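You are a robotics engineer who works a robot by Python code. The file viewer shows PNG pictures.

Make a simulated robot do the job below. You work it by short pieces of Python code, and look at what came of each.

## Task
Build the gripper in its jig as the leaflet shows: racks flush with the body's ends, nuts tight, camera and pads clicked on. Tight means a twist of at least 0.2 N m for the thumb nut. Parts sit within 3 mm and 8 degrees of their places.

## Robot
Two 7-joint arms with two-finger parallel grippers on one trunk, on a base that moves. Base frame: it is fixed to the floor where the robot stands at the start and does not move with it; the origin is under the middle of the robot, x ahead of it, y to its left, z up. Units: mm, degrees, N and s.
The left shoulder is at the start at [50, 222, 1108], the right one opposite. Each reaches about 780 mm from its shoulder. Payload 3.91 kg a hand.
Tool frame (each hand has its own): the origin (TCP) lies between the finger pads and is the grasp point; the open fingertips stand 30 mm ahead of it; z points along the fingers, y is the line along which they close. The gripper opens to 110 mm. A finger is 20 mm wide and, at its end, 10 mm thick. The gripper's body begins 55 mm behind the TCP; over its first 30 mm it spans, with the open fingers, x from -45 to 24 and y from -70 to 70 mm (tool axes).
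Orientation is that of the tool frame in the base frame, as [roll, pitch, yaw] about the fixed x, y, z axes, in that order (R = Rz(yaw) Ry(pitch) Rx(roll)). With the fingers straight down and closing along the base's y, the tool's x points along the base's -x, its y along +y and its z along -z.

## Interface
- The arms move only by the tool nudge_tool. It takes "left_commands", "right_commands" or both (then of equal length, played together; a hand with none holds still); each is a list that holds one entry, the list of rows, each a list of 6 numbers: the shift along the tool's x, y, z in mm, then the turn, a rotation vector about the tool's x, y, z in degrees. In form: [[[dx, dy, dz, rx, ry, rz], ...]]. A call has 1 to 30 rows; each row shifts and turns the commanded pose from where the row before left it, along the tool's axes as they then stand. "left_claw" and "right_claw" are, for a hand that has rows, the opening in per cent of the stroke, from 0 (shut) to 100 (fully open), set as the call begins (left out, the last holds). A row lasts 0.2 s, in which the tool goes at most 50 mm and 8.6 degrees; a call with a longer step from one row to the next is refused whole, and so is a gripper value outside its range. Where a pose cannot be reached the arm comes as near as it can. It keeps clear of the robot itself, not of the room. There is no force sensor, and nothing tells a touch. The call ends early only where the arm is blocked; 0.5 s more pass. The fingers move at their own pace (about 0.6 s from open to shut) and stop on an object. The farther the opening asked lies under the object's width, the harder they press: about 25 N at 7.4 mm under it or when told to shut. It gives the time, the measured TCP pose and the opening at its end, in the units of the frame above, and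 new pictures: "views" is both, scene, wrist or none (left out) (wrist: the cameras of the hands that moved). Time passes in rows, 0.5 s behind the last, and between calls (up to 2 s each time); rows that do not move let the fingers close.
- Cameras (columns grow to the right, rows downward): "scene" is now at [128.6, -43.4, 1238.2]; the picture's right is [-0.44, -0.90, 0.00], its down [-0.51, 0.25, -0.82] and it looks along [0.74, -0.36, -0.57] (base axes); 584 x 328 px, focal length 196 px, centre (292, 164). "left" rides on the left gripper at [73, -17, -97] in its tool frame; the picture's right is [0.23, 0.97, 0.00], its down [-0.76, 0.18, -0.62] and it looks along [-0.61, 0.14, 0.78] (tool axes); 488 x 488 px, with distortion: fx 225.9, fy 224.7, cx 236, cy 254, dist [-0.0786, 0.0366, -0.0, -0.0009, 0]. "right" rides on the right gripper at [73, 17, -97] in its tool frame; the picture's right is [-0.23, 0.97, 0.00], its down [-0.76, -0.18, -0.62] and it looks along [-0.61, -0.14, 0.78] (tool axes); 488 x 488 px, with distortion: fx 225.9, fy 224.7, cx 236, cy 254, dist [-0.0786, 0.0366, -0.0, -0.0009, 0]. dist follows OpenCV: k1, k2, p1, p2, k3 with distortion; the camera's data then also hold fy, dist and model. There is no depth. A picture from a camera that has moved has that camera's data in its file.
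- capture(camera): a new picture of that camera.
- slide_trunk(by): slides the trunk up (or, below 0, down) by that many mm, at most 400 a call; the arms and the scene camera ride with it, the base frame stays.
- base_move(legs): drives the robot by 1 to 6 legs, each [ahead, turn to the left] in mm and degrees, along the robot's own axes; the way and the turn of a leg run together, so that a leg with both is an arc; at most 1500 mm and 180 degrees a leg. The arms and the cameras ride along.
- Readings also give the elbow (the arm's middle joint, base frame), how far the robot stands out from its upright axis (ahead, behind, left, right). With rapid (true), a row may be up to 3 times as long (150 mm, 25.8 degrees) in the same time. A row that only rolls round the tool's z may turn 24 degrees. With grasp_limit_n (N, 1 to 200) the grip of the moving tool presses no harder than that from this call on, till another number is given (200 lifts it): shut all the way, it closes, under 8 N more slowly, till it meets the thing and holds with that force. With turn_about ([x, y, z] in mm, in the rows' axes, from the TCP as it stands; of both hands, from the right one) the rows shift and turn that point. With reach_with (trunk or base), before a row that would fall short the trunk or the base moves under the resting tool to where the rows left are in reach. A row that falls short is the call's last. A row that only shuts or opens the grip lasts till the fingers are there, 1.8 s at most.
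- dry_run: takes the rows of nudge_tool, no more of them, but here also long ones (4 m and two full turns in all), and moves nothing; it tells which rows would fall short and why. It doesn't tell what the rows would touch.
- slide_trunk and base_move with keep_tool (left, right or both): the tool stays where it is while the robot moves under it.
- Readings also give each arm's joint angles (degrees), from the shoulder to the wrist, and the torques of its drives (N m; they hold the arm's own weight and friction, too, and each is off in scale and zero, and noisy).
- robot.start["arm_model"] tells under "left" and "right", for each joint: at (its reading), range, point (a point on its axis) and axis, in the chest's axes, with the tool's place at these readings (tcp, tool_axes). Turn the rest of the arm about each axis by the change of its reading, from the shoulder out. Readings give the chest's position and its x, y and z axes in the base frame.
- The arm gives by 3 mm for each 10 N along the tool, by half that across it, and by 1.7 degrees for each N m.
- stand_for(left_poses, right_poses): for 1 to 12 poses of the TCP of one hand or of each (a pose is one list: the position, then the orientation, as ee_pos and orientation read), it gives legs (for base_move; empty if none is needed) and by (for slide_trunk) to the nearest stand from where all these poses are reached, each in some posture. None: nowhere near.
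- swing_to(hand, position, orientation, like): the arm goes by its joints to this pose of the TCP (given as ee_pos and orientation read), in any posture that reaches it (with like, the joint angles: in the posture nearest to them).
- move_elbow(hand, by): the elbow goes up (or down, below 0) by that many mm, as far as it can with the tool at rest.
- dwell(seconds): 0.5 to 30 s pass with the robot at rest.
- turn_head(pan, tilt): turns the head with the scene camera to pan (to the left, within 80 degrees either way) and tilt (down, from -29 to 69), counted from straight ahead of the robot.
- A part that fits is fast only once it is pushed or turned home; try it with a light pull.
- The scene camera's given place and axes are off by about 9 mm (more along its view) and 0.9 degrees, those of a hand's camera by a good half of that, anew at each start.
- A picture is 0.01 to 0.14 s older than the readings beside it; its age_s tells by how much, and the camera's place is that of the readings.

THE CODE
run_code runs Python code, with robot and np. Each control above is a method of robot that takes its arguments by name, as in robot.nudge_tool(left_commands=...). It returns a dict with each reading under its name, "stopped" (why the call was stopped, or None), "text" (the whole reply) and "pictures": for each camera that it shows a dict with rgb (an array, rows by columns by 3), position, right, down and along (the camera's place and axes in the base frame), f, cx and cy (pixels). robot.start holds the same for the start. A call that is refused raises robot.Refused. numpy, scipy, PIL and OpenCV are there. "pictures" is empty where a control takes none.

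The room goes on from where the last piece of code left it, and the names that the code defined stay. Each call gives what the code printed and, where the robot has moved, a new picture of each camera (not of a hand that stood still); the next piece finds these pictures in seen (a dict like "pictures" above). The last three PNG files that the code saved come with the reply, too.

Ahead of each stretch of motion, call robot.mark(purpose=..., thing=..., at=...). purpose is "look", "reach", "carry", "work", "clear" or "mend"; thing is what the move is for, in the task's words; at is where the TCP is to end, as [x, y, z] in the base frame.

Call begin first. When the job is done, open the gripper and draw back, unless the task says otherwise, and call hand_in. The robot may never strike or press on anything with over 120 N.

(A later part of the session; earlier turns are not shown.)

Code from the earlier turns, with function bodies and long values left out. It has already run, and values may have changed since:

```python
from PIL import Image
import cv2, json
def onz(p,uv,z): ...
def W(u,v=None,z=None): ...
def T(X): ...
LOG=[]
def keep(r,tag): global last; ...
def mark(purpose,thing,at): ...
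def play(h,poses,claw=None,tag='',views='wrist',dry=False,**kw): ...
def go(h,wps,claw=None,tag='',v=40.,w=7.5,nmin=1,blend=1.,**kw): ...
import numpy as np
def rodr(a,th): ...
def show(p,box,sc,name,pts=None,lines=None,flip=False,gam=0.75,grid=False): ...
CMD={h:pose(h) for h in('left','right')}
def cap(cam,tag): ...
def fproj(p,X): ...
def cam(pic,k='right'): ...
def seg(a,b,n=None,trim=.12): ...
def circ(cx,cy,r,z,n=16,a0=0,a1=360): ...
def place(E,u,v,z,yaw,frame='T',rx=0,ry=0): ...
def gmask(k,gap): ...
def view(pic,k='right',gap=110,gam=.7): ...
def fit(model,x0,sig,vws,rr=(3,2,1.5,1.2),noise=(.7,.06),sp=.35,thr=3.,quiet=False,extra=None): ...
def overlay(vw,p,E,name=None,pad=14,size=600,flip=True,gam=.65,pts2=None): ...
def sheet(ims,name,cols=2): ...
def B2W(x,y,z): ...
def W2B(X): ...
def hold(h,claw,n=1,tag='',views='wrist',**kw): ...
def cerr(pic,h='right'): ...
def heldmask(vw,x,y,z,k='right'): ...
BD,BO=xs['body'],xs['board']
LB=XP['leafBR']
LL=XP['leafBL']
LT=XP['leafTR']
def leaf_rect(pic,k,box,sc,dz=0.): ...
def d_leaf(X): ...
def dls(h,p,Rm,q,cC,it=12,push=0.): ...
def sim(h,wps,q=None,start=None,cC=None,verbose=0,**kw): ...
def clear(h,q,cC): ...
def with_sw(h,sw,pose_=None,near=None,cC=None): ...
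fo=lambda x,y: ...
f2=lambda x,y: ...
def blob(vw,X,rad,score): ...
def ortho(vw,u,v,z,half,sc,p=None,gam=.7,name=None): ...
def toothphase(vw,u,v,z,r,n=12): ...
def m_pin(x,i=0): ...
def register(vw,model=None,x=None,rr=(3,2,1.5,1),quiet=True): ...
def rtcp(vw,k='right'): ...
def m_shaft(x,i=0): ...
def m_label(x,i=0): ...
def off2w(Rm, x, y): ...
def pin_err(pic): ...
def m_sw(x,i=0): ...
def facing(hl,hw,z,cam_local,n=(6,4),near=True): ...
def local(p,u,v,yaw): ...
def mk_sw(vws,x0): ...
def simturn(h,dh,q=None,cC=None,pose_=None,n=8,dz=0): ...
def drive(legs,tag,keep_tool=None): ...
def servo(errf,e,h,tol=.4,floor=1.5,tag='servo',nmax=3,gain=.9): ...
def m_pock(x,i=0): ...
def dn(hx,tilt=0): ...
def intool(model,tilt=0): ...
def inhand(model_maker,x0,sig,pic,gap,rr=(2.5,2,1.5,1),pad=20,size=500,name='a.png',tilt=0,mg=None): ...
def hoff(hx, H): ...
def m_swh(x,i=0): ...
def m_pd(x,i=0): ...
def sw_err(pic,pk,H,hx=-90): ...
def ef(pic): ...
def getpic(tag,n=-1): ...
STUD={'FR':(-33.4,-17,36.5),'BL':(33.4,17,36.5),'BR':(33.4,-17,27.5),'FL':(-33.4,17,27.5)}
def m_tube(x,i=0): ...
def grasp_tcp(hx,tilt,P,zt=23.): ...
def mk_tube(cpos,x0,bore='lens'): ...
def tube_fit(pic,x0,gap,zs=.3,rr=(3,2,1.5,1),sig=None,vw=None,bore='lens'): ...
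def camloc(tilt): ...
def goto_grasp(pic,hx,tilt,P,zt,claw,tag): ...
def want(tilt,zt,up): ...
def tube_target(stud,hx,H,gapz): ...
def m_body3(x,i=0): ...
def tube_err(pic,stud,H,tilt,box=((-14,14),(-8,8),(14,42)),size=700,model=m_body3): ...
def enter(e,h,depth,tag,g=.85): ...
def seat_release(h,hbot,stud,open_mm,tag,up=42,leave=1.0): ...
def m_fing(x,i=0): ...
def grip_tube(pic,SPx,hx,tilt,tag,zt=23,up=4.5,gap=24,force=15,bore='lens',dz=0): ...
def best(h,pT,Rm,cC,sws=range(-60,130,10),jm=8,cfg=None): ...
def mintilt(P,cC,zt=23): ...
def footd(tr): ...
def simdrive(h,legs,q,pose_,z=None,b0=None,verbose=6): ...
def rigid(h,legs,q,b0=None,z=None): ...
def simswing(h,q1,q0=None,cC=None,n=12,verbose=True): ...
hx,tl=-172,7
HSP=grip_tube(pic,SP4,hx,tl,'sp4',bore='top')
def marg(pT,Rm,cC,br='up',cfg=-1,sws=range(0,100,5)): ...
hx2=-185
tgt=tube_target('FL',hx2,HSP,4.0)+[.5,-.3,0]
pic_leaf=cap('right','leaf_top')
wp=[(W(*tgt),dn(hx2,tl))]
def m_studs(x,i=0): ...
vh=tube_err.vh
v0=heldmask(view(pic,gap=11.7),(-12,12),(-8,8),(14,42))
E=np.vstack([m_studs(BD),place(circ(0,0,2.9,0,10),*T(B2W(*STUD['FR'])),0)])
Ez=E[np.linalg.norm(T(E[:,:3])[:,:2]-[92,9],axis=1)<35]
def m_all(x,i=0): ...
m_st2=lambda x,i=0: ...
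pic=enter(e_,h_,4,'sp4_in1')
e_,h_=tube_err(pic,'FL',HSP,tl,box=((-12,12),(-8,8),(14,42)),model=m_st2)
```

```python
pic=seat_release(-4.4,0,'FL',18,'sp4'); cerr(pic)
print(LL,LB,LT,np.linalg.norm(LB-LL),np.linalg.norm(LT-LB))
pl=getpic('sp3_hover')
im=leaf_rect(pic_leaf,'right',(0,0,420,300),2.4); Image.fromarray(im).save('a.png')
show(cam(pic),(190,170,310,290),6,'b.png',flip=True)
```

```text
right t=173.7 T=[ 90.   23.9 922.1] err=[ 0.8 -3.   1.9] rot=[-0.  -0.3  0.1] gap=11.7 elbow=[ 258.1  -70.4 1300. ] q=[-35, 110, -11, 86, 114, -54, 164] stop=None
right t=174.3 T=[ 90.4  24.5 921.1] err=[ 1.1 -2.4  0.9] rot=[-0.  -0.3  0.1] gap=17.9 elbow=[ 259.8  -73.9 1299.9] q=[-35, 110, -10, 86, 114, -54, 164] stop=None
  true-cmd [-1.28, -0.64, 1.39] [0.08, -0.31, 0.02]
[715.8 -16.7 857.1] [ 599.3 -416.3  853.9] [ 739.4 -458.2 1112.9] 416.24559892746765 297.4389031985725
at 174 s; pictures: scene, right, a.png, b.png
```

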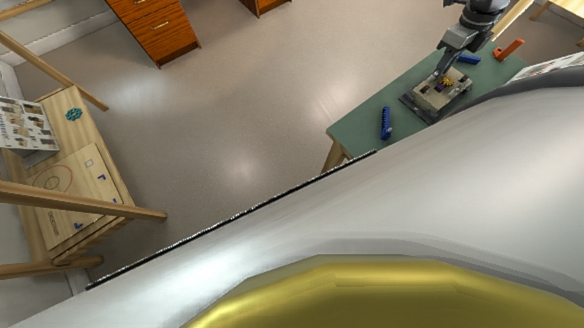

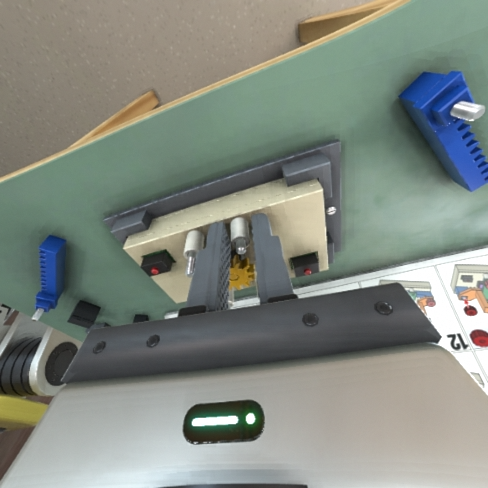

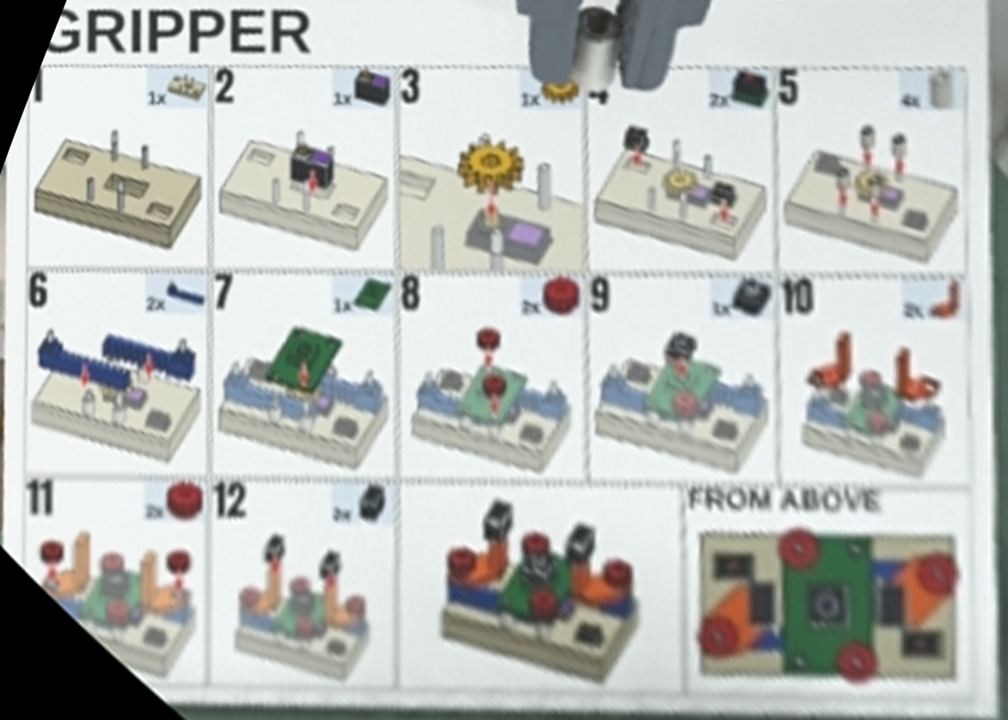

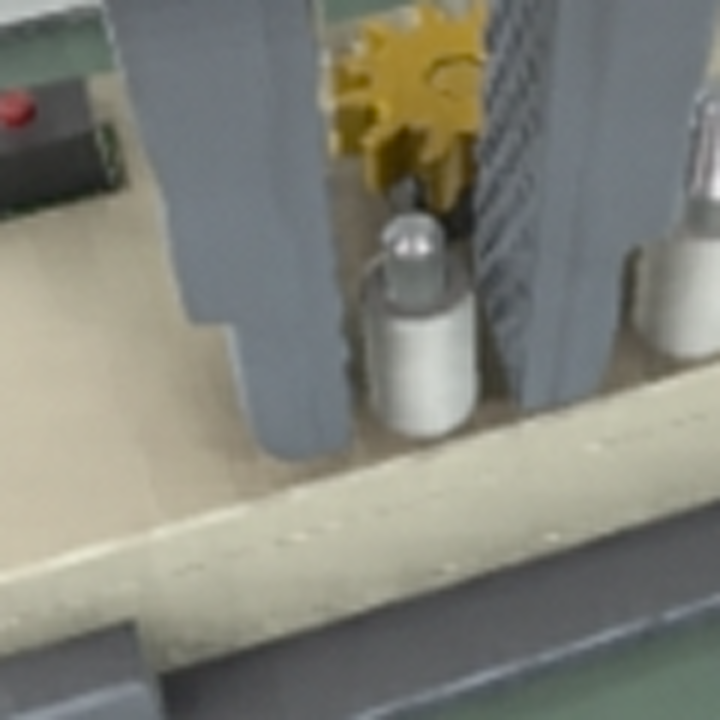

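```python
tags=[e['tag'] for e in LOG if e['cam']=='right']
ims=[];used=[]
def cropat(pic,Pt,half_mm,size=400,gam=.6,flip=True):
    c=cam(pic); uv=fproj(c,W(*Pt)[None])[0]; d=np.linalg.norm(c['position']-W(*Pt)); hw=int(half_mm*226/d*1.15)
    sc=size/(2*hw); x0,y0=uv-hw
    M=np.array([[sc,0,(.5-x0)*sc-.5],[0,sc,(.5-y0)*sc-.5]]); im=cv2.warpAffine((255*(pic['rgb']/255.)**gam).astype(np.uint8),M,(size,size),flags=cv2.INTER_CUBIC)
    return np.ascontiguousarray(im[::-1,::-1]) if flip else im
def visible(Pt,gap=20,maxd=330):
    out=[]; mk=gmask('right',gap)
    for e in LOG:
        if e['cam']!='right': continue
        c=cam(e['p']); X=W(*Pt); d=X-c['position']
        if d@c['along']<30: continue
        uv=fproj(c,X[None])[0]
        if uv.min()>8 and uv.max()<480 and not mk[int(uv[1]),int(uv[0])] and np.linalg.norm(d)<maxd: out.append((e['tag'],round(np.linalg.norm(d)),T(c['position']).round().astype(int).tolist()))
    return out
for a in visible((100,160,865)): print(a)
print()
for a in visible((100,-185,865)): print(a)
sheet([cropat(getpic(t),(100,160,870),62,500) for t in ('sp3_hover','sp3_in1','sp4_hover','sp4_in1','sp2_hover','sp2_in1')],'a.png',3)
```

```text
('motor_up', 311, [86, -64, 1080])
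('sw2_pre', 178, [157, 69, 1007])
('sw2_at', 158, [159, 66, 977])
('sw2_grip', 159, [160, 66, 978])
('sp2_in2', 239, [88, 8, 1049])
('sp2_rel', 237, [87, 9, 1047])
('sp3_hover', 253, [79, 7, 1066])
('sp3_in1', 246, [79, 6, 1055])
('sp3_in2', 221, [79, 7, 1023])
('sp3_rel', 222, [78, 6, 1023])
('sp4_hover', 234, [-3, 51, 1045])
('sp4_in1', 226, [-2, 52, 1035])
('sp4_in2', 209, [-2, 53, 1013])
('sp4_rel', 210, [-3, 52, 1012])

('w1', 293, [239, -290, 1101])
('sp1_hover', 271, [150, -24, 1078])
('sp1_in1', 265, [149, -25, 1070])
('sp1_in2', 248, [151, -25, 1048])
('sp1_rel', 248, [150, -26, 1048])
('sp1_up', 285, [150, -33, 1101])
('sp2_hover', 297, [87, 12, 1087])
('sp2_in1', 289, [88, 9, 1079])
('sp2_in2', 267, [88, 8, 1049])
('sp2_rel', 266, [87, 9, 1047])
('sp4_hover', 314, [-3, 51, 1045])
('sp4_in1', 309, [-2, 52, 1035])
('sp4_in2', 298, [-2, 53, 1013])
('sp4_rel', 297, [-3, 52, 1012])
at 174 s; pictures: a.png
```

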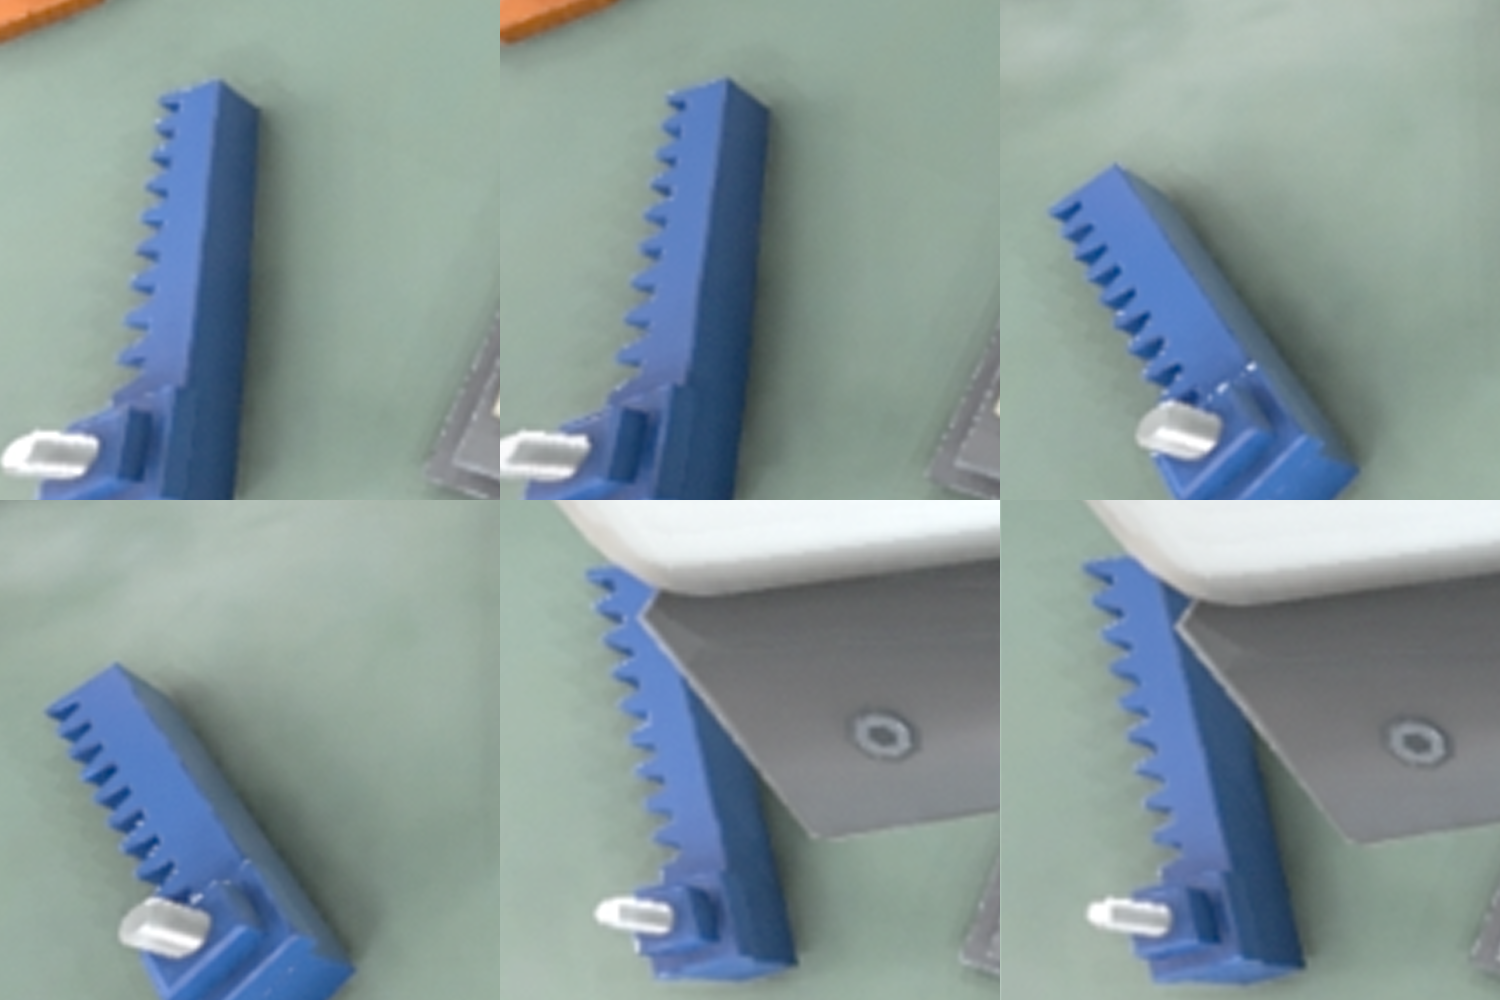

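```python
def orth2(tag,u,v,z,half,sc,gam=.6):
    vw=view(getpic(tag),gap=20); im=ortho(vw,u,v,z,half,sc,gam=gam); n=im.shape[0]
    for k in range(-half//10*10,half+1,10):
        x=int(n/2+k*sc); cv2.line(im,(x,n-1),(x,n-(14 if k%50==0 else 7)),(255,255,0),1); cv2.line(im,(n-1,x),(n-(14 if k%50==0 else 7),x),(255,255,0),1)
    return im
sheet([orth2(t,95,162,867,60,4.5) for t in ('sp3_hover','sp3_rel','sp4_hover','sw2_pre','sw2_at','motor_up')],'a.png',3)
sheet([cropat(getpic(t),(100,-185,870),62,500) for t in ('w1','sp1_hover','sp1_rel','sp2_rel','sp4_rel','sw1_pre')],'b.png',3)
```

```text
at 174 s; pictures: a.png, b.png
```

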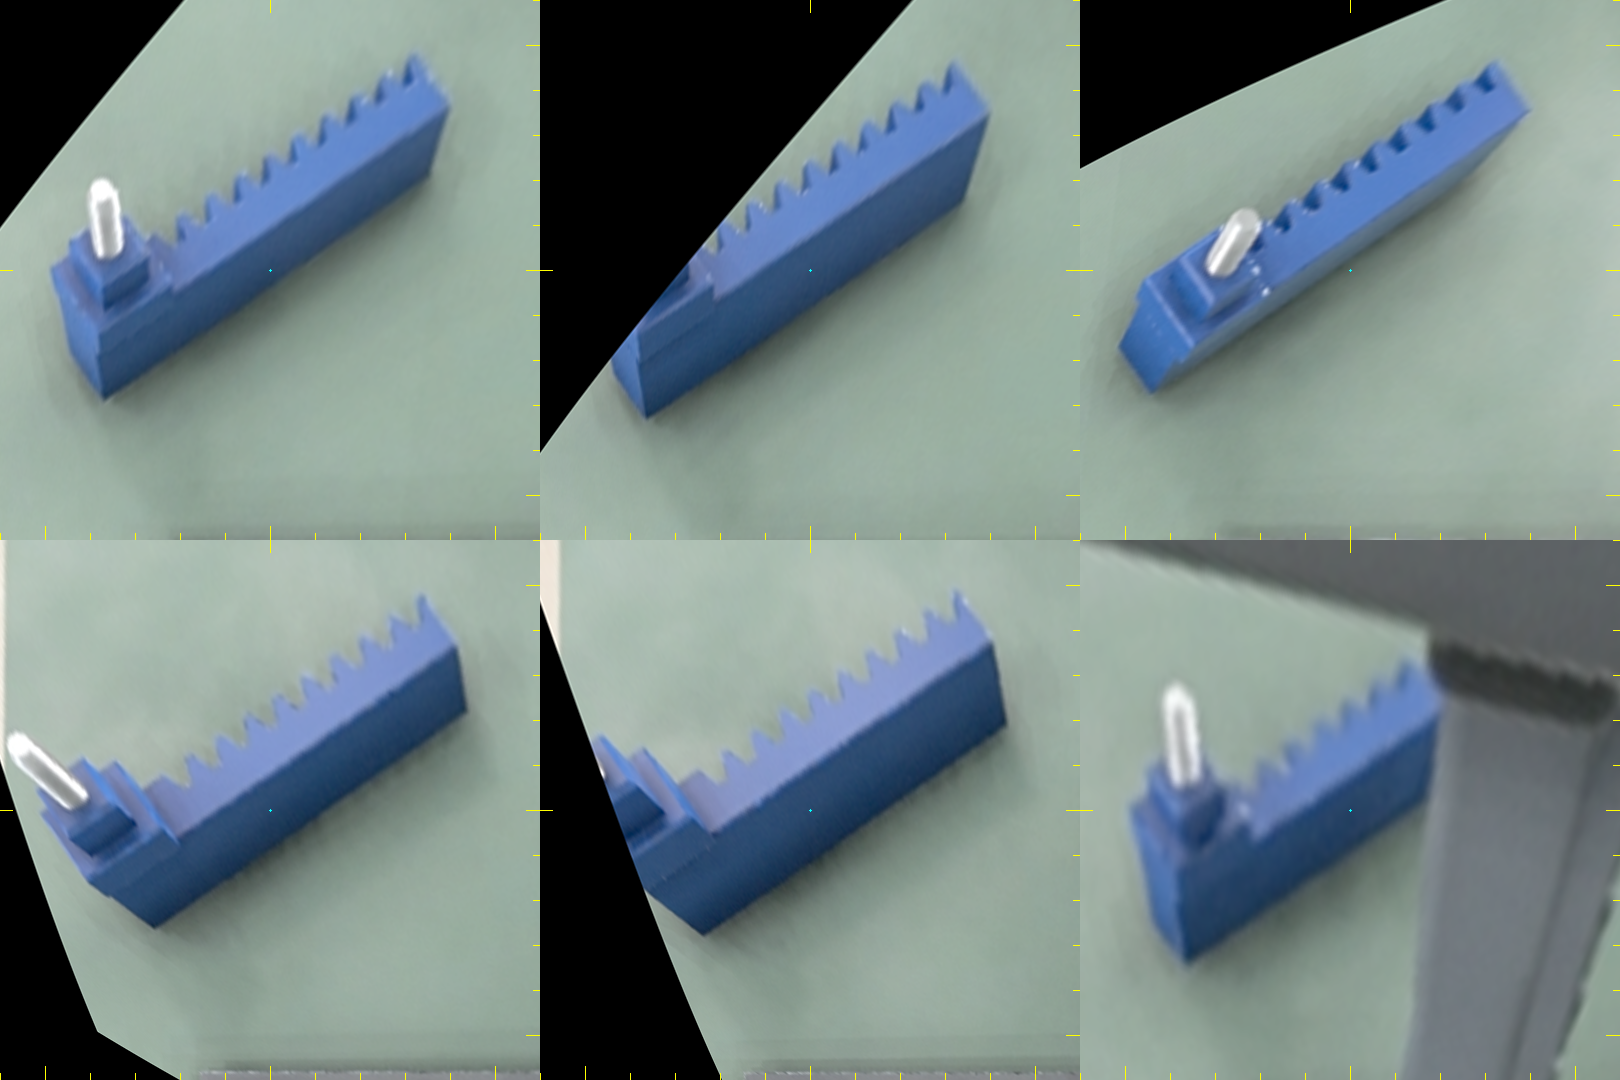

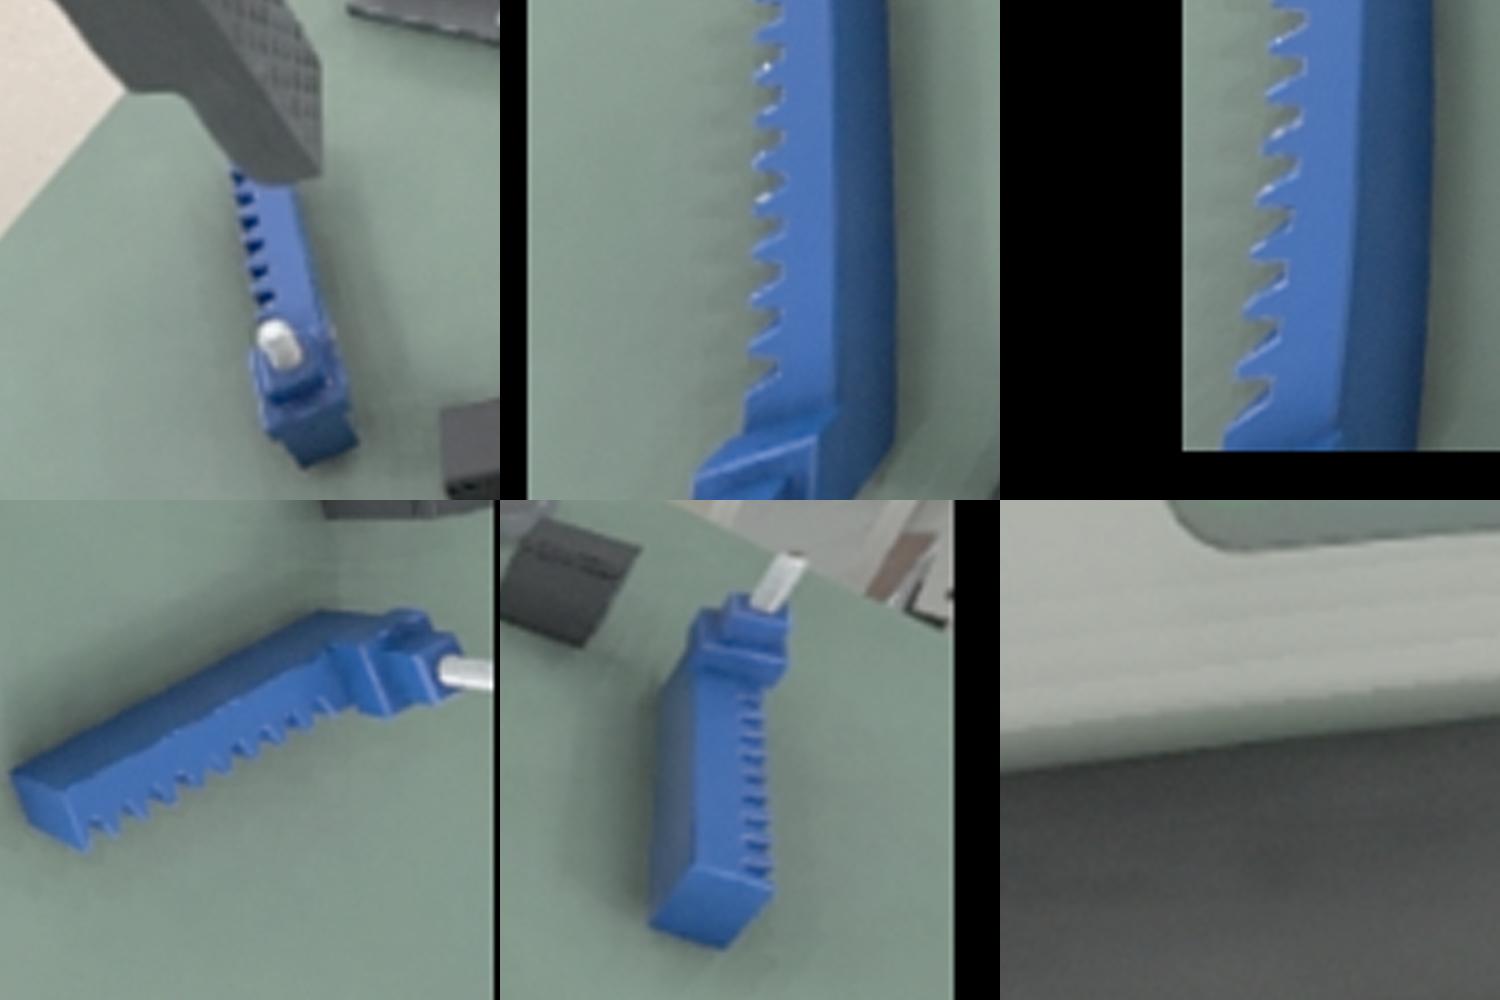

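```python
def box_edges(b,cp,n=(6,4,2),trim=.15,bottom=True,vert=True):
    x0,x1,y0,y1,z0,z1=b; E=[]
    fx=[cp[0]<x0,cp[0]>x1]; fy=[cp[1]<y0,cp[1]>y1]
    for y in(y0,y1): E.append(seg([x0,y,z1],[x1,y,z1],n[0],trim))
    for x in(x0,x1): E.append(seg([x,y0,z1],[x,y1,z1],n[1],trim))
    if bottom:
        for k,y in enumerate((y0,y1)):
            if fy[k]: E.append(seg([x0,y,z0],[x1,y,z0],n[0],trim))
        for k,x in enumerate((x0,x1)):
            if fx[k]: E.append(seg([x,y0,z0],[x,y1,z0],n[1],trim))
    if vert:
        for k,x in enumerate((x0,x1)):
            for j,y in enumerate((y0,y1)):
                if fx[k] or fy[j]: E.append(seg([x,y,z0],[x,y,z1],n[2],.3))
    return np.vstack(E)
def occluded(X,cp,boxes,eps=.35):
    oc=np.zeros(len(X),bool); d=cp-X; d=np.where(abs(d)<1e-9,1e-9,d)
    for b in boxes:
        lo=np.array(b[0::2])+eps; hi=np.array(b[1::2])-eps; t1=(lo-X)/d; t2=(hi-X)/d
        a=np.minimum(t1,t2).max(1); c=np.maximum(t1,t2).min(1); oc|=(c>np.maximum(a,0))
    return oc
def tolocal(Xt,x): return rodr(np.array([0,0,1.]),-np.radians(x['yaw']))@(np.array(Xt)-[x['u'],x['v'],x['z']])
def rack_local(x,cp,cp0=None):
    L,Wd,H=x['L'],x['Wd'],x['H']; E=[seg([x['hs']+3,0,H],[L,0,H],12,.05),seg([L,0,H],[L,Wd,H],3,.25)]
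    if cp[1]<0: E+=[seg([0,0,0],[L,0,0],14,.05),seg([0,0,0],[0,0,H],2,.3),seg([L,0,0],[L,0,H],2,.3)]
    if cp[0]<0: E+=[seg([0,0,0],[0,Wd,0],3,.25),seg([0,Wd,0],[0,Wd,H*.7],2,.3)]
    if cp[0]>L: E+=[seg([L,0,0],[L,Wd,0],3,.25),seg([L,Wd,0],[L,Wd,H],2,.3)]
    for k in range(9):
        g=x['g0']+k*x['p']   # gap centre
        for s_ in(-1,1): E.append(seg([g+s_*x['gb'],x['rt'],H],[g+s_*x['gt'],Wd,H],2,.3))
        E.append(seg([g-1,x['rt'],H],[g+1,x['rt'],H],1,.5))
        if k<8: E.append(seg([g+x['p']/2-.5,Wd,H],[g+x['p']/2+.5,Wd,H],1,.5))
    hb=(x['h0'],x['hs'],x['ht0'],x['ht1'],H,x['hz']); kb=(x['ks']-x['kw'],x['ks']+x['kw'],x['kt']-x['kw'],x['kt']+x['kw'],x['hz'],x['kz'])
    E+=[box_edges(hb,cp,(4,4,1),bottom=False),box_edges(kb,cp,(3,3,1),trim=.25)]
    az=np.arctan2(cp[1]-x['kt'],cp[0]-x['ks'])
    for s_ in(-1,1):
        a=[x['ks']+2.9*np.cos(az+s_*np.pi/2),x['kt']+2.9*np.sin(az+s_*np.pi/2)]; E.append(seg(a+[x['kz']+1],a+[x['sz']-2],4))
    E.append(circ(x['ks'],x['kt'],2.3,x['sz'],3,np.degrees(az)+130,np.degrees(az)+230))
    return np.vstack(E),[(0,L,0,x['rt'],0,H),hb,kb,(x['ks']-2.4,x['ks']+2.4,x['kt']-2.4,x['kt']+2.4,x['kz'],x['sz']-1)]
def mk_model(local,x0,cams):
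    cps=[tolocal(c,x0) for c in cams]; vis=[]
    for cp in cps:
        E,B_=local(x0,cp); vis.append(~occluded(E[:,:3],cp,B_))
    return lambda x,i=0: place(local(x,cps[i])[0][vis[i]],x['u'],x['v'],x['z'],x['yaw'])
RK0=dict(u=56,v=143,z=849,yaw=34.5,L=95.5,Wd=13.5,H=18,g0=28.5,p=7.85,gb=1.,gt=3.,rt=8.5,h0=0,hs=20,ht0=-1,ht1=15.5,hz=23.5,ks=10,kt=7,kw=5.7,kz=29,sz=42)
tg=('sp3_hover','sp3_in1','sp4_hover','sp4_in1','sw2_pre','sp2_hover')
vws=[view(getpic(t),gap=g_) for t,g_ in zip(tg,(12,12,12,12,30,12))]
m=mk_model(rack_local,RK0,[T(v['p']['position']) for v in vws])
sheet([overlay(v,v['p'],m(RK0,i),size=500) for i,v in enumerate(vws)],'a.png',3)
```

```text
at 174 s; pictures: a.png
```

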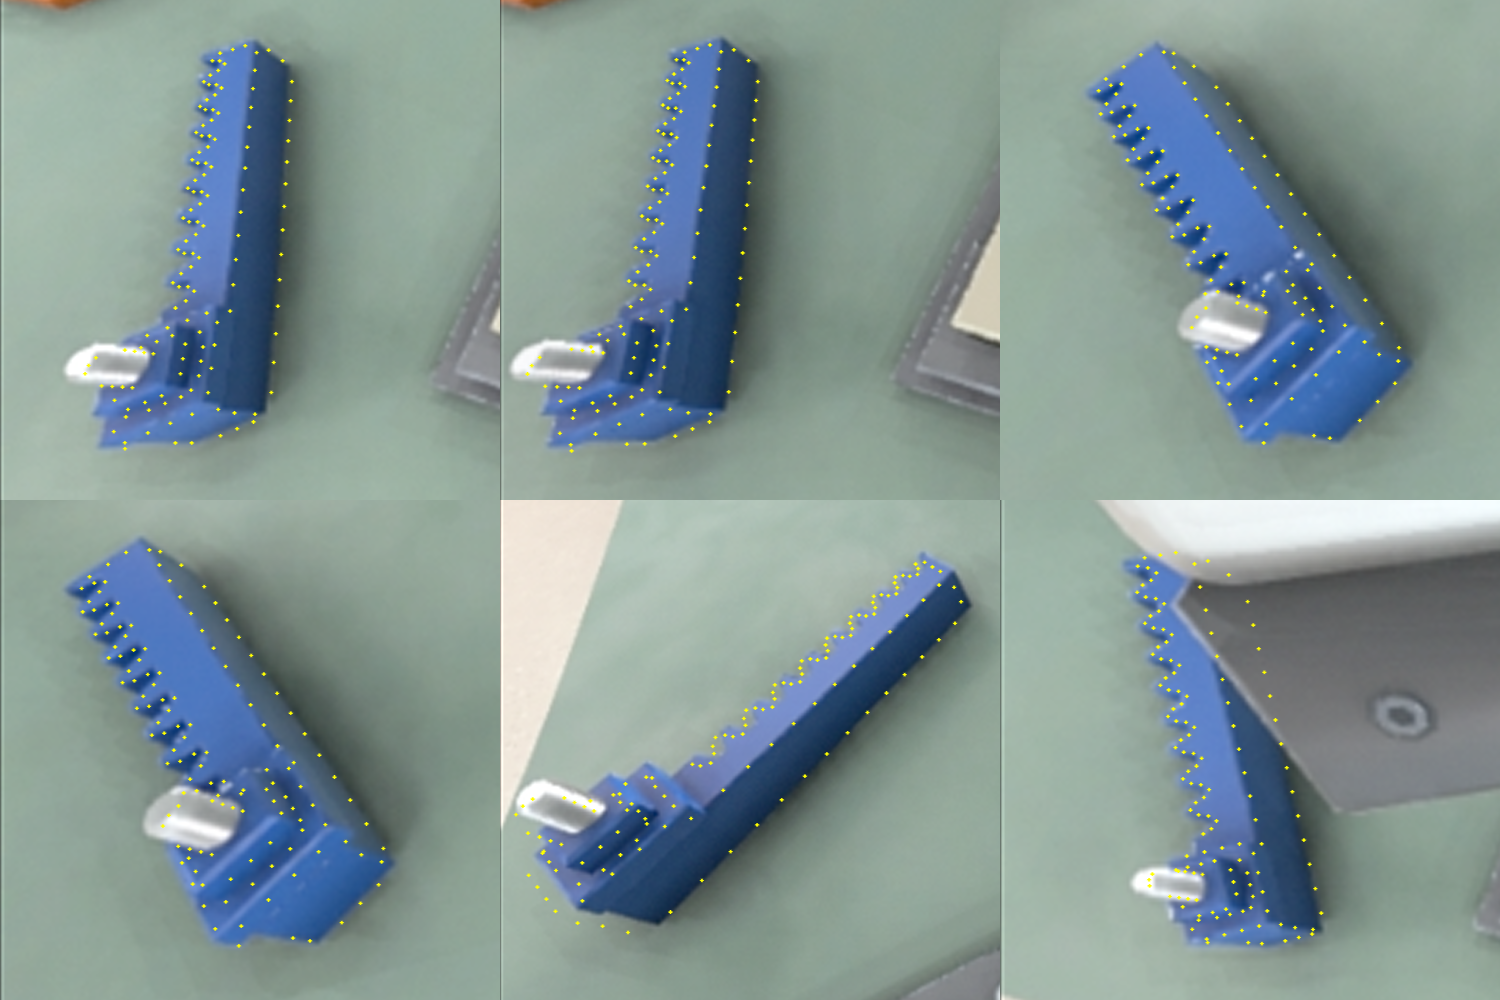

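```python
sg=dict(u=2,v=2,z=1,yaw=1,L=2,Wd=1,H=1,g0=1.5,p=.1,gb=.4,gt=.5,rt=1,h0=1,hs=1.5,ht0=1.5,ht1=1.5,hz=1.5,ks=1.5,kt=1.5,kw=.6,kz=2,sz=3)
x0=dict(RK0,u=56.3,v=144.2,hz=24.5,kz=30.5,sz=45)
m=mk_model(rack_local,x0,[T(v['p']['position']) for v in vws])
RK=fit(m,x0,sg,vws,rr=(3,2.5,2,1.5,1.2,1),noise=(.8,.1))
sheet([overlay(v,c,m(RK,i),size=500) for i,(v,c) in enumerate(zip(vws,fit.cams))],'a.png',3)
```

```text
u=56.50(0.36) v=143.30(0.50) z=849.34(0.68) yaw=34.66(0.06) L=95.55(0.34) Wd=13.65(0.07) H=18.42(0.11) g0=28.69(0.12) p=7.78(0.03) gb=1.08(0.08) gt=2.95(0.08) rt=8.81(0.06) h0=0.72(0.07) hs=19.55(0.11) ht0=-1.50(0.09) ht1=15.18(0.10) hz=25.97(0.16) ks=10.01(0.07) kt=6.74(0.07) kw=6.05(0.03) kz=32.09(0.18) sz=45.72(0.21)
  n/med [(130, 0.23), (131, 0.2), (127, 0.23), (125, 0.2), (125, 0.17), (67, 0.27)] ('dcam', [[0.1, -0.3, -0.4], [-0.3, 0.1, -0.4], [0.3, 0.4, 0.4], [0.3, 0.3, -0.4], [-1.2, -0.6, 0.6], [0.7, 0.3, -0.1]])
at 174 s; pictures: a.png
```

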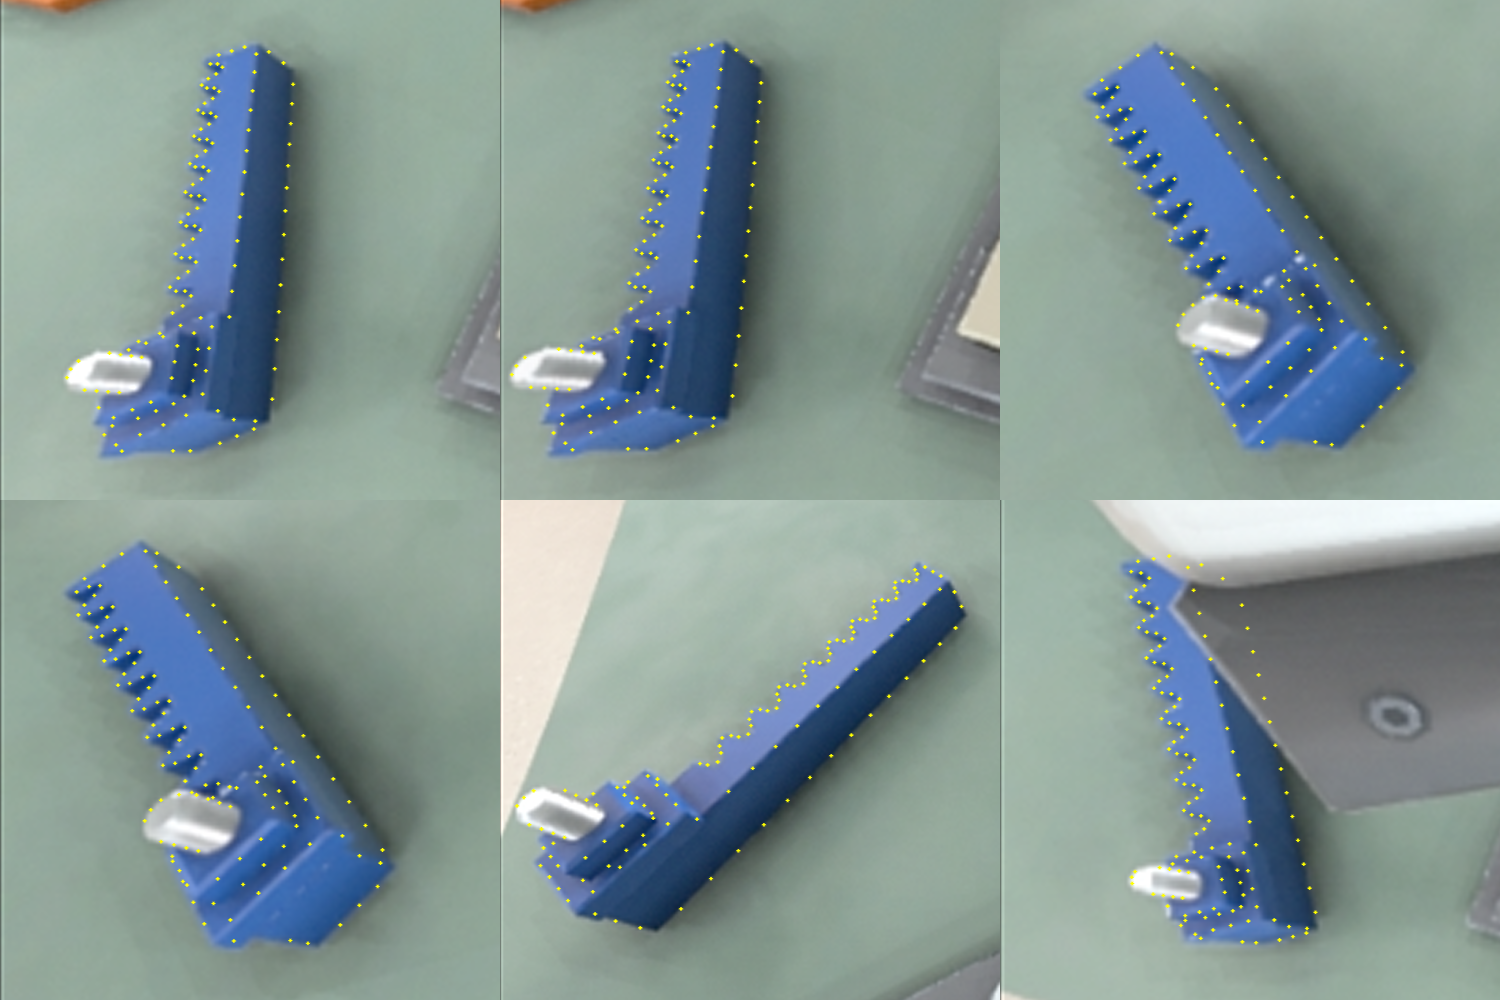

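```python
RKL=dict(RK)
x0=dict(RK,u=143,v=-215,z=849,yaw=138)
tg=('w1','sp1_up','sp2_hover','sp2_rel','sp4_hover','sp4_rel')
vws=[view(getpic(t),gap=g_) for t,g_ in zip(tg,(110,18,12,18,12,18))]
st=T(onz(vws[0]['p'],fproj(vws[0]['p'],W(130,-213,891)[None])[0],891))
o=np.array([130,-213])-rodr(np.array([0,0,1.]),np.radians(138))[:2,:2]@[10,6.75]; x0.update(u=o[0],v=o[1])
m=mk_model(rack_local,x0,[T(v['p']['position']) for v in vws])
RKR=fit(m,x0,dict(u=3,v=3,z=.7,yaw=3),vws,rr=(5,4,3,2,1.5,1),noise=(.8,.1))
sheet([overlay(v,c,m(RKR,i),size=500) for i,(v,c) in enumerate(zip(vws,fit.cams))],'a.png',3)
a=leaf_rect(pic_leaf,'right',(8,100,90,190),7); b=leaf_rect(getpic('sp3_rel'),'right',(285,10,405,100),7)
Image.fromarray(np.hstack([a,b])).save('b.png')
```

```text
u=141.45(0.38) v=-214.75(0.38) z=850.22(0.35) yaw=130.96(0.06)
  n/med [(92, 0.24), (130, 0.24), (129, 0.18), (117, 0.21), (128, 0.16), (128, 0.26)] ('dcam', [[-0.9, 1.0, -0.2], [-1.2, -0.8, 0.4], [-0.2, -0.9, -0.8], [0.5, -0.4, -0.7], [0.6, 0.5, 0.1], [1.3, 0.6, -0.3]])
at 174 s; pictures: a.png, b.png
```

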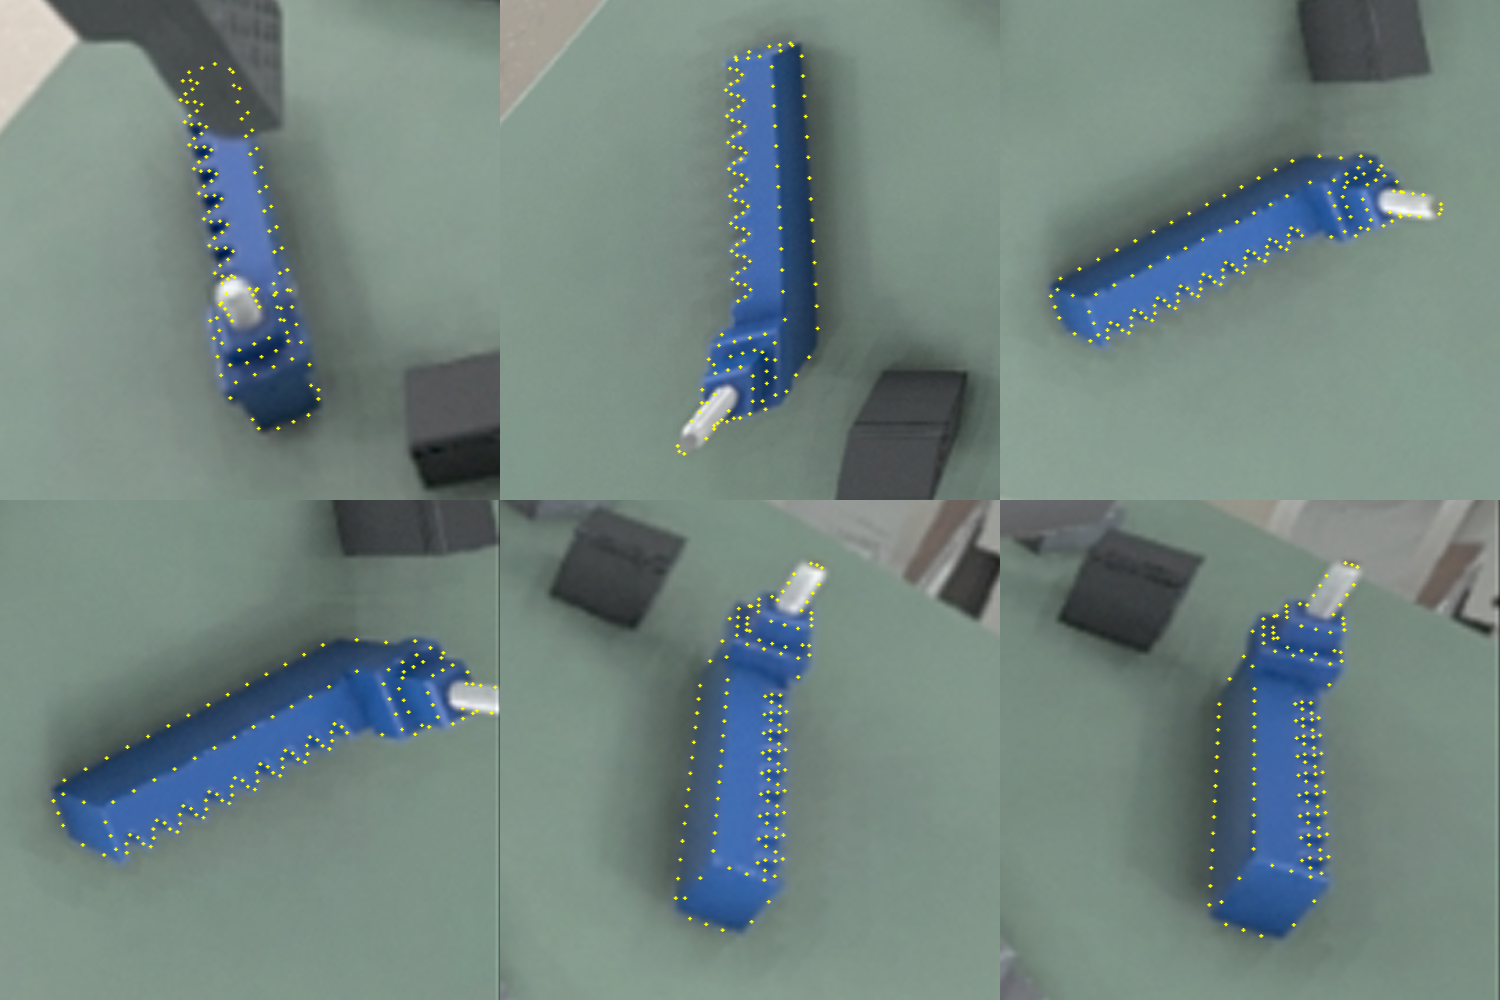

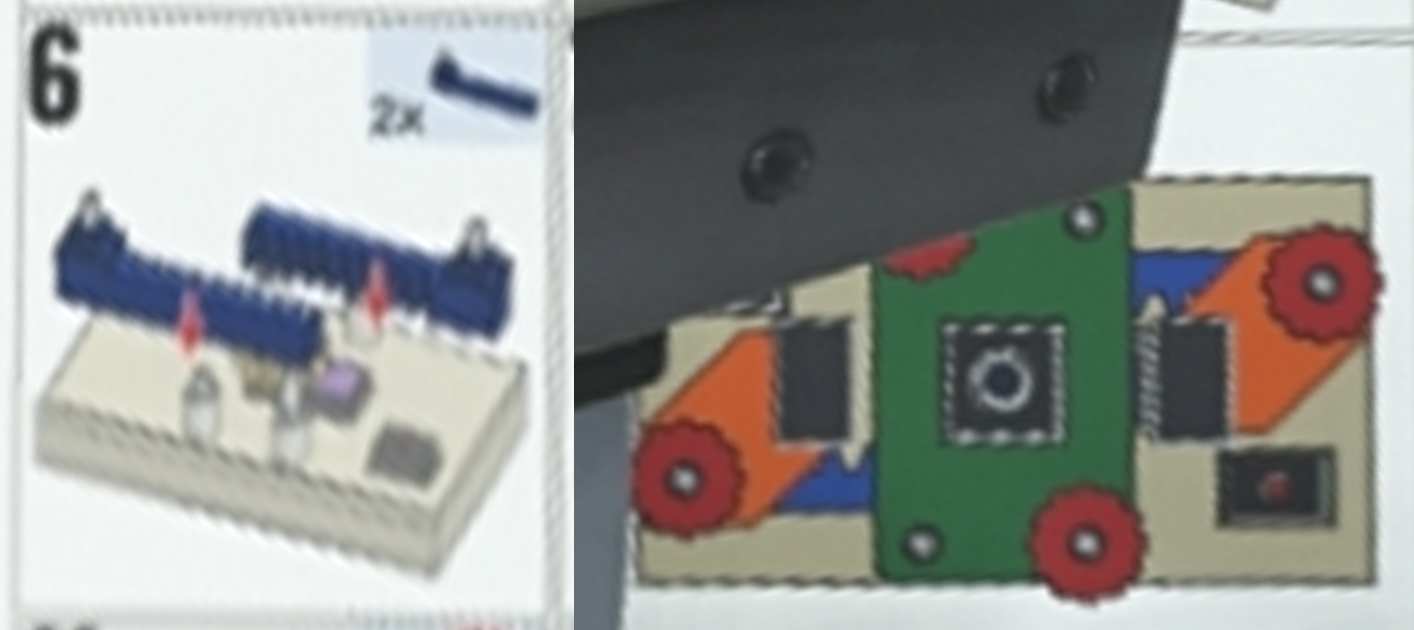

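```python
def rk_pt(x,s,t,z): return T(place(np.array([[s,t,z,0,0,0.]]),x['u'],x['v'],x['z'],x['yaw'])[0,:3])
def rollpath(p0,h0,pts,h1,tilt=0,vmax=45,wmax=22):
    """rows from p0 (table) through pts with the heading going h0->h1 (unwrapped)"""
    P_=np.array([p0]+list(pts),float); s=np.r_[0,np.cumsum(np.linalg.norm(np.diff(P_,axis=0),axis=1))]
    n=int(np.ceil(max(s[-1]/vmax,abs(h1-h0)/wmax)))+1; wt=np.ones(n); wt[0]=wt[-1]=.5; f=np.cumsum(wt)/wt.sum()
    lin=lambda x:np.array([np.interp(x,s,P_[:,k]) for k in range(3)]); out=[]
    for a in f:
        x=a*s[-1]; b=min(20,x,s[-1]-x); pp=np.mean([lin(x+d) for d in np.linspace(-b,b,7)],0)
        out.append((W(*pp),dn(h0+a*(h1-h0),tilt)))
    return out
RKR['z']=849.7
g=rk_pt(RKR,33,6.8,37); print(g)
p0=T(CMD['right'][0]); up=[(W(p0[0],p0[1],p0[2]+18),dn(-185,7)),(W(p0[0]-1,p0[1],p0[2]+48),dn(-183,4)),(W(p0[0],p0[1]-12,p0[2]+66),dn(-178,0))]
ps=rollpath(T(up[-1][0]),-178,[(108,-150,985),(g[0],g[1],g[2]+52)],131)
q=sim('right',up+ps+[(W(*g),dn(131,0))],verbose=12,blend=.3)
hb=90; gb_=T(B2W(27.2-6.8,-76.5+33,37))
q2=sim('right',[(W(g[0],g[1],965),dn(128,0)),(W(gb_[0],gb_[1],965),dn(90,0)),(W(*gb_),dn(90,0))],q=q,start=(W(*g),dn(131,0)),verbose=4)
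print(len(up+ps)); play('right',up+ps,dry=True)
```

```text
[ 114.7 -194.3  886.7]
   [89, 27, 930] [-32, 111, -13, 86, 115, -54, 163] sw 42 el [260, -75, 1306] cl 97 138 e 0.0
   [92, -10, 986] [-2, 116, -35, 102, 114, -51, 128] sw 46 el [307, -93, 1350] cl 154 148 e 0.0
   [96, -46, 986] [5, 116, -39, 111, 107, -52, 89] sw 50 el [321, -95, 1349] cl 154 132 e 0.0
   [100, -81, 985] [9, 116, -41, 119, 101, -52, 49] sw 52 el [330, -97, 1349] cl 154 136 e 0.0
   [104, -117, 985] [11, 116, -41, 126, 96, -53, 10] sw 54 el [335, -97, 1348] cl 153 125 e 0.0
   [108, -150, 980] [11, 114, -41, 132, 90, -53, -29] sw 55 el [333, -94, 1341] cl 148 118 e 0.0
   [112, -176, 958] [6, 110, -39, 136, 81, -53, -67] sw 57 el [324, -85, 1321] cl 126 114 e 0.0
   [115, -194, 887] [-4, 95, -38, 132, 63, -57, -95] sw 64 el [316, -69, 1242] cl 55 94 e 0.0
 sim: arm 55 hand 94 err 0.0 jm 9 elbow_u 335 sw 64 q [-4, 95, -38, 132, 63, -57, -95]
   [115, -194, 896] [-3, 97, -37, 133, 65, -56, -94] sw 63 el [315, -70, 1253] cl 64 95 e 0.0
   [117, -182, 960] [4, 112, -38, 137, 81, -51, -96] sw 54 el [319, -88, 1333] cl 128 112 e 0.0
   [129, -120, 965] [8, 119, -47, 129, 93, -44, -100] sw 46 el [331, -103, 1361] cl 133 95 e 0.0
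   [142, -56, 964] [11, 119, -53, 117, 104, -43, -103] sw 43 el [338, -104, 1360] cl 132 82 e 0.0
   [146, -34, 921] [7, 112, -54, 109, 101, -41, -100] sw 42 el [329, -88, 1327] cl 89 57 e 0.0
 sim: arm 64 hand 57 err 0.0 jm 28 elbow_u 338 sw 42 q [7, 112, -54, 109, 101, -41, -100]
19
every row is in reach
at 174 s; pictures: scene
```

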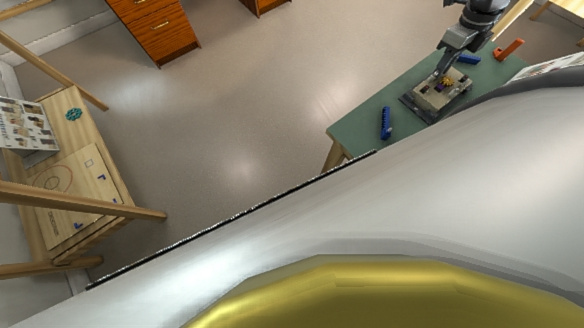

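```python
mark('reach','rack',W(*g))
try:
    r=play('right',up+ps,claw=27/1.1,tag='rkR_pre'); pic=r['pictures']['right']; cerr(pic)
    vw=view(pic,gap=27); m=mk_model(rack_local,RKR,[T(vw['p']['position'])])
    x=fit(m,RKR,dict(u=2,v=2,z=.5,yaw=2),[vw],rr=(3,2,1.5,1),noise=None); overlay(vw,vw['p'],m(x),'a.png',size=700)
except robot.Refused as e: print('refused',e)
```

```text
refused row 4 steps farther than a row can; nothing moved
at 174 s; pictures: scene
```

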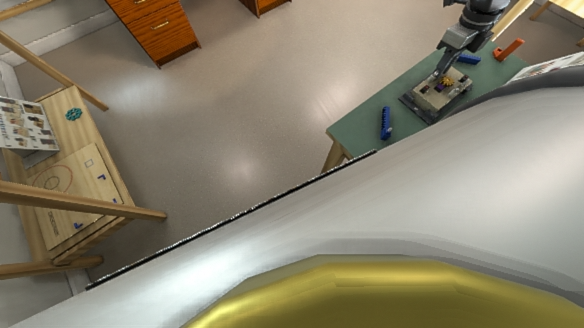

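```python
r=play('right',up+ps,claw=27/1.1,tag='rkR_pre',rapid=True); pic=r['pictures']['right']; cerr(pic)
vw=view(pic,gap=27); m=mk_model(rack_local,RKR,[T(vw['p']['position'])])
x=fit(m,RKR,dict(u=2,v=2,z=.5,yaw=2),[vw],rr=(3,2,1.5,1),noise=None); overlay(vw,vw['p'],m(x),'a.png',size=700)
```

```text
right t=178.6 T=[ 115.  -197.4  938.8] err=[ 0.3 -3.1  0.1] rot=[-0.  -0.3  0.1] gap=26.5 elbow=[ 315.9  -75.8 1294.7] q=[1, 105, -36, 138, 73, -55, -96] stop=None
  true-cmd [0.12, -0.95, -1.15] [0.17, -0.25, 0.16]
u=140.44(0.06) v=-216.06(0.10) z=849.31(0.23) yaw=130.94(0.08)
  n/med [(117, 0.24)]
at 179 s; pictures: scene, right, a.png
```

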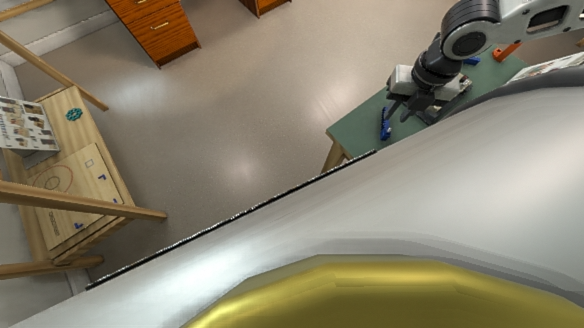

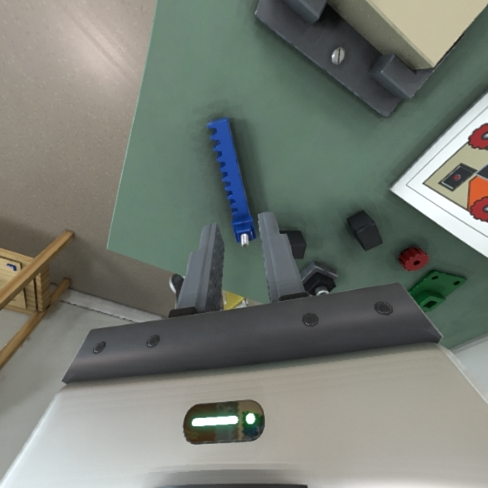

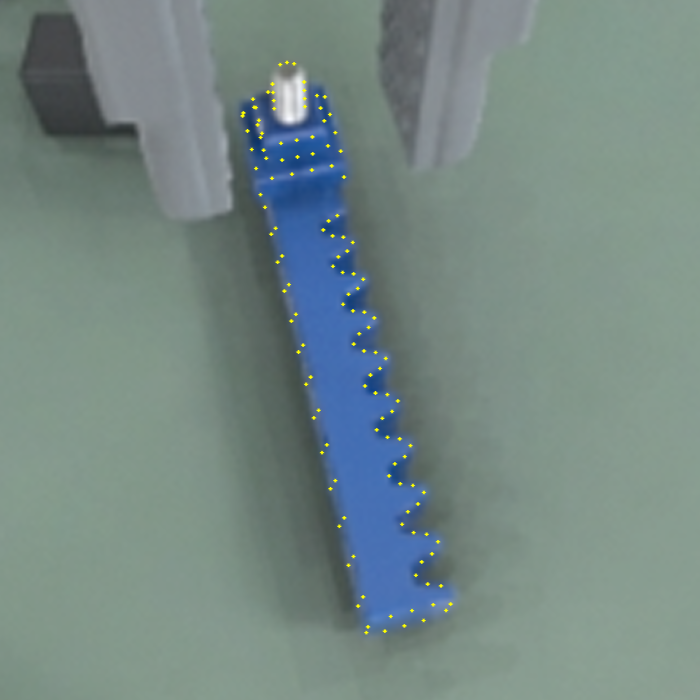

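```python
RKR=dict(x); P=rk_pt(RKR,33.5,6.8,7)
pic=goto_grasp(pic,RKR['yaw'],0,P,30,27,'rkR_at'); cerr(pic)
def rack_inhand(pic,H0,gap,sig=None,tilt=0,size=600,rr=(2.5,2,1.5,1)):
    m=mk_model(rack_local,H0,[camloc(tilt)]); return inhand(m,H0,sig or dict(u=1.5,v=1.5,z=.7,yaw=1.5),pic,gap,rr=rr,size=size,tilt=tilt)
HR0=dict(RKR,u=-33.5,v=-6.8,z=-37,yaw=0)
H_=rack_inhand(pic,HR0,27)
if abs(H_['u']+33.5)<2.5 and abs(H_['v']+6.8)<3:
    r=hold('right',0,tag='rkR_grip',grasp_limit_n=30); pic=r['pictures']['right']
    HR=rack_inhand(pic,dict(H_,v=-6.5),last['right_finger_gap'])
```

```text
d [ -1.5   0.  -51.2]
right t=179.5 T=[ 114.6 -195.4  889.3] err=[ 1.4 -1.1  1.8] rot=[ 0.1 -0.2 -0.2] gap=26.5 elbow=[ 316.3  -71.1 1238.9] q=[-4, 94, -37, 132, 63, -58, -95] stop=None
  true-cmd [0.78, 1.58, 1.08] [0.09, -0.24, -0.08]
u=-35.24(0.07) v=-6.00(0.05) z=-38.54(0.15) yaw=0.23(0.06)
  n/med [(126, 0.23)] 
right t=180.1 T=[ 114.7 -195.6  889.5] err=[ 1.4 -1.3  2. ] rot=[ 0.1 -0.2 -0.2] gap=13.7 elbow=[ 316.3  -71.1 1238.9] q=[-4, 94, -37, 132, 63, -58, -95] stop=None
u=-35.08(0.08) v=-7.48(0.11) z=-38.78(0.18) yaw=0.51(0.09)
  n/med [(78, 0.33)]
at 180 s; pictures: scene, right, a.png
```

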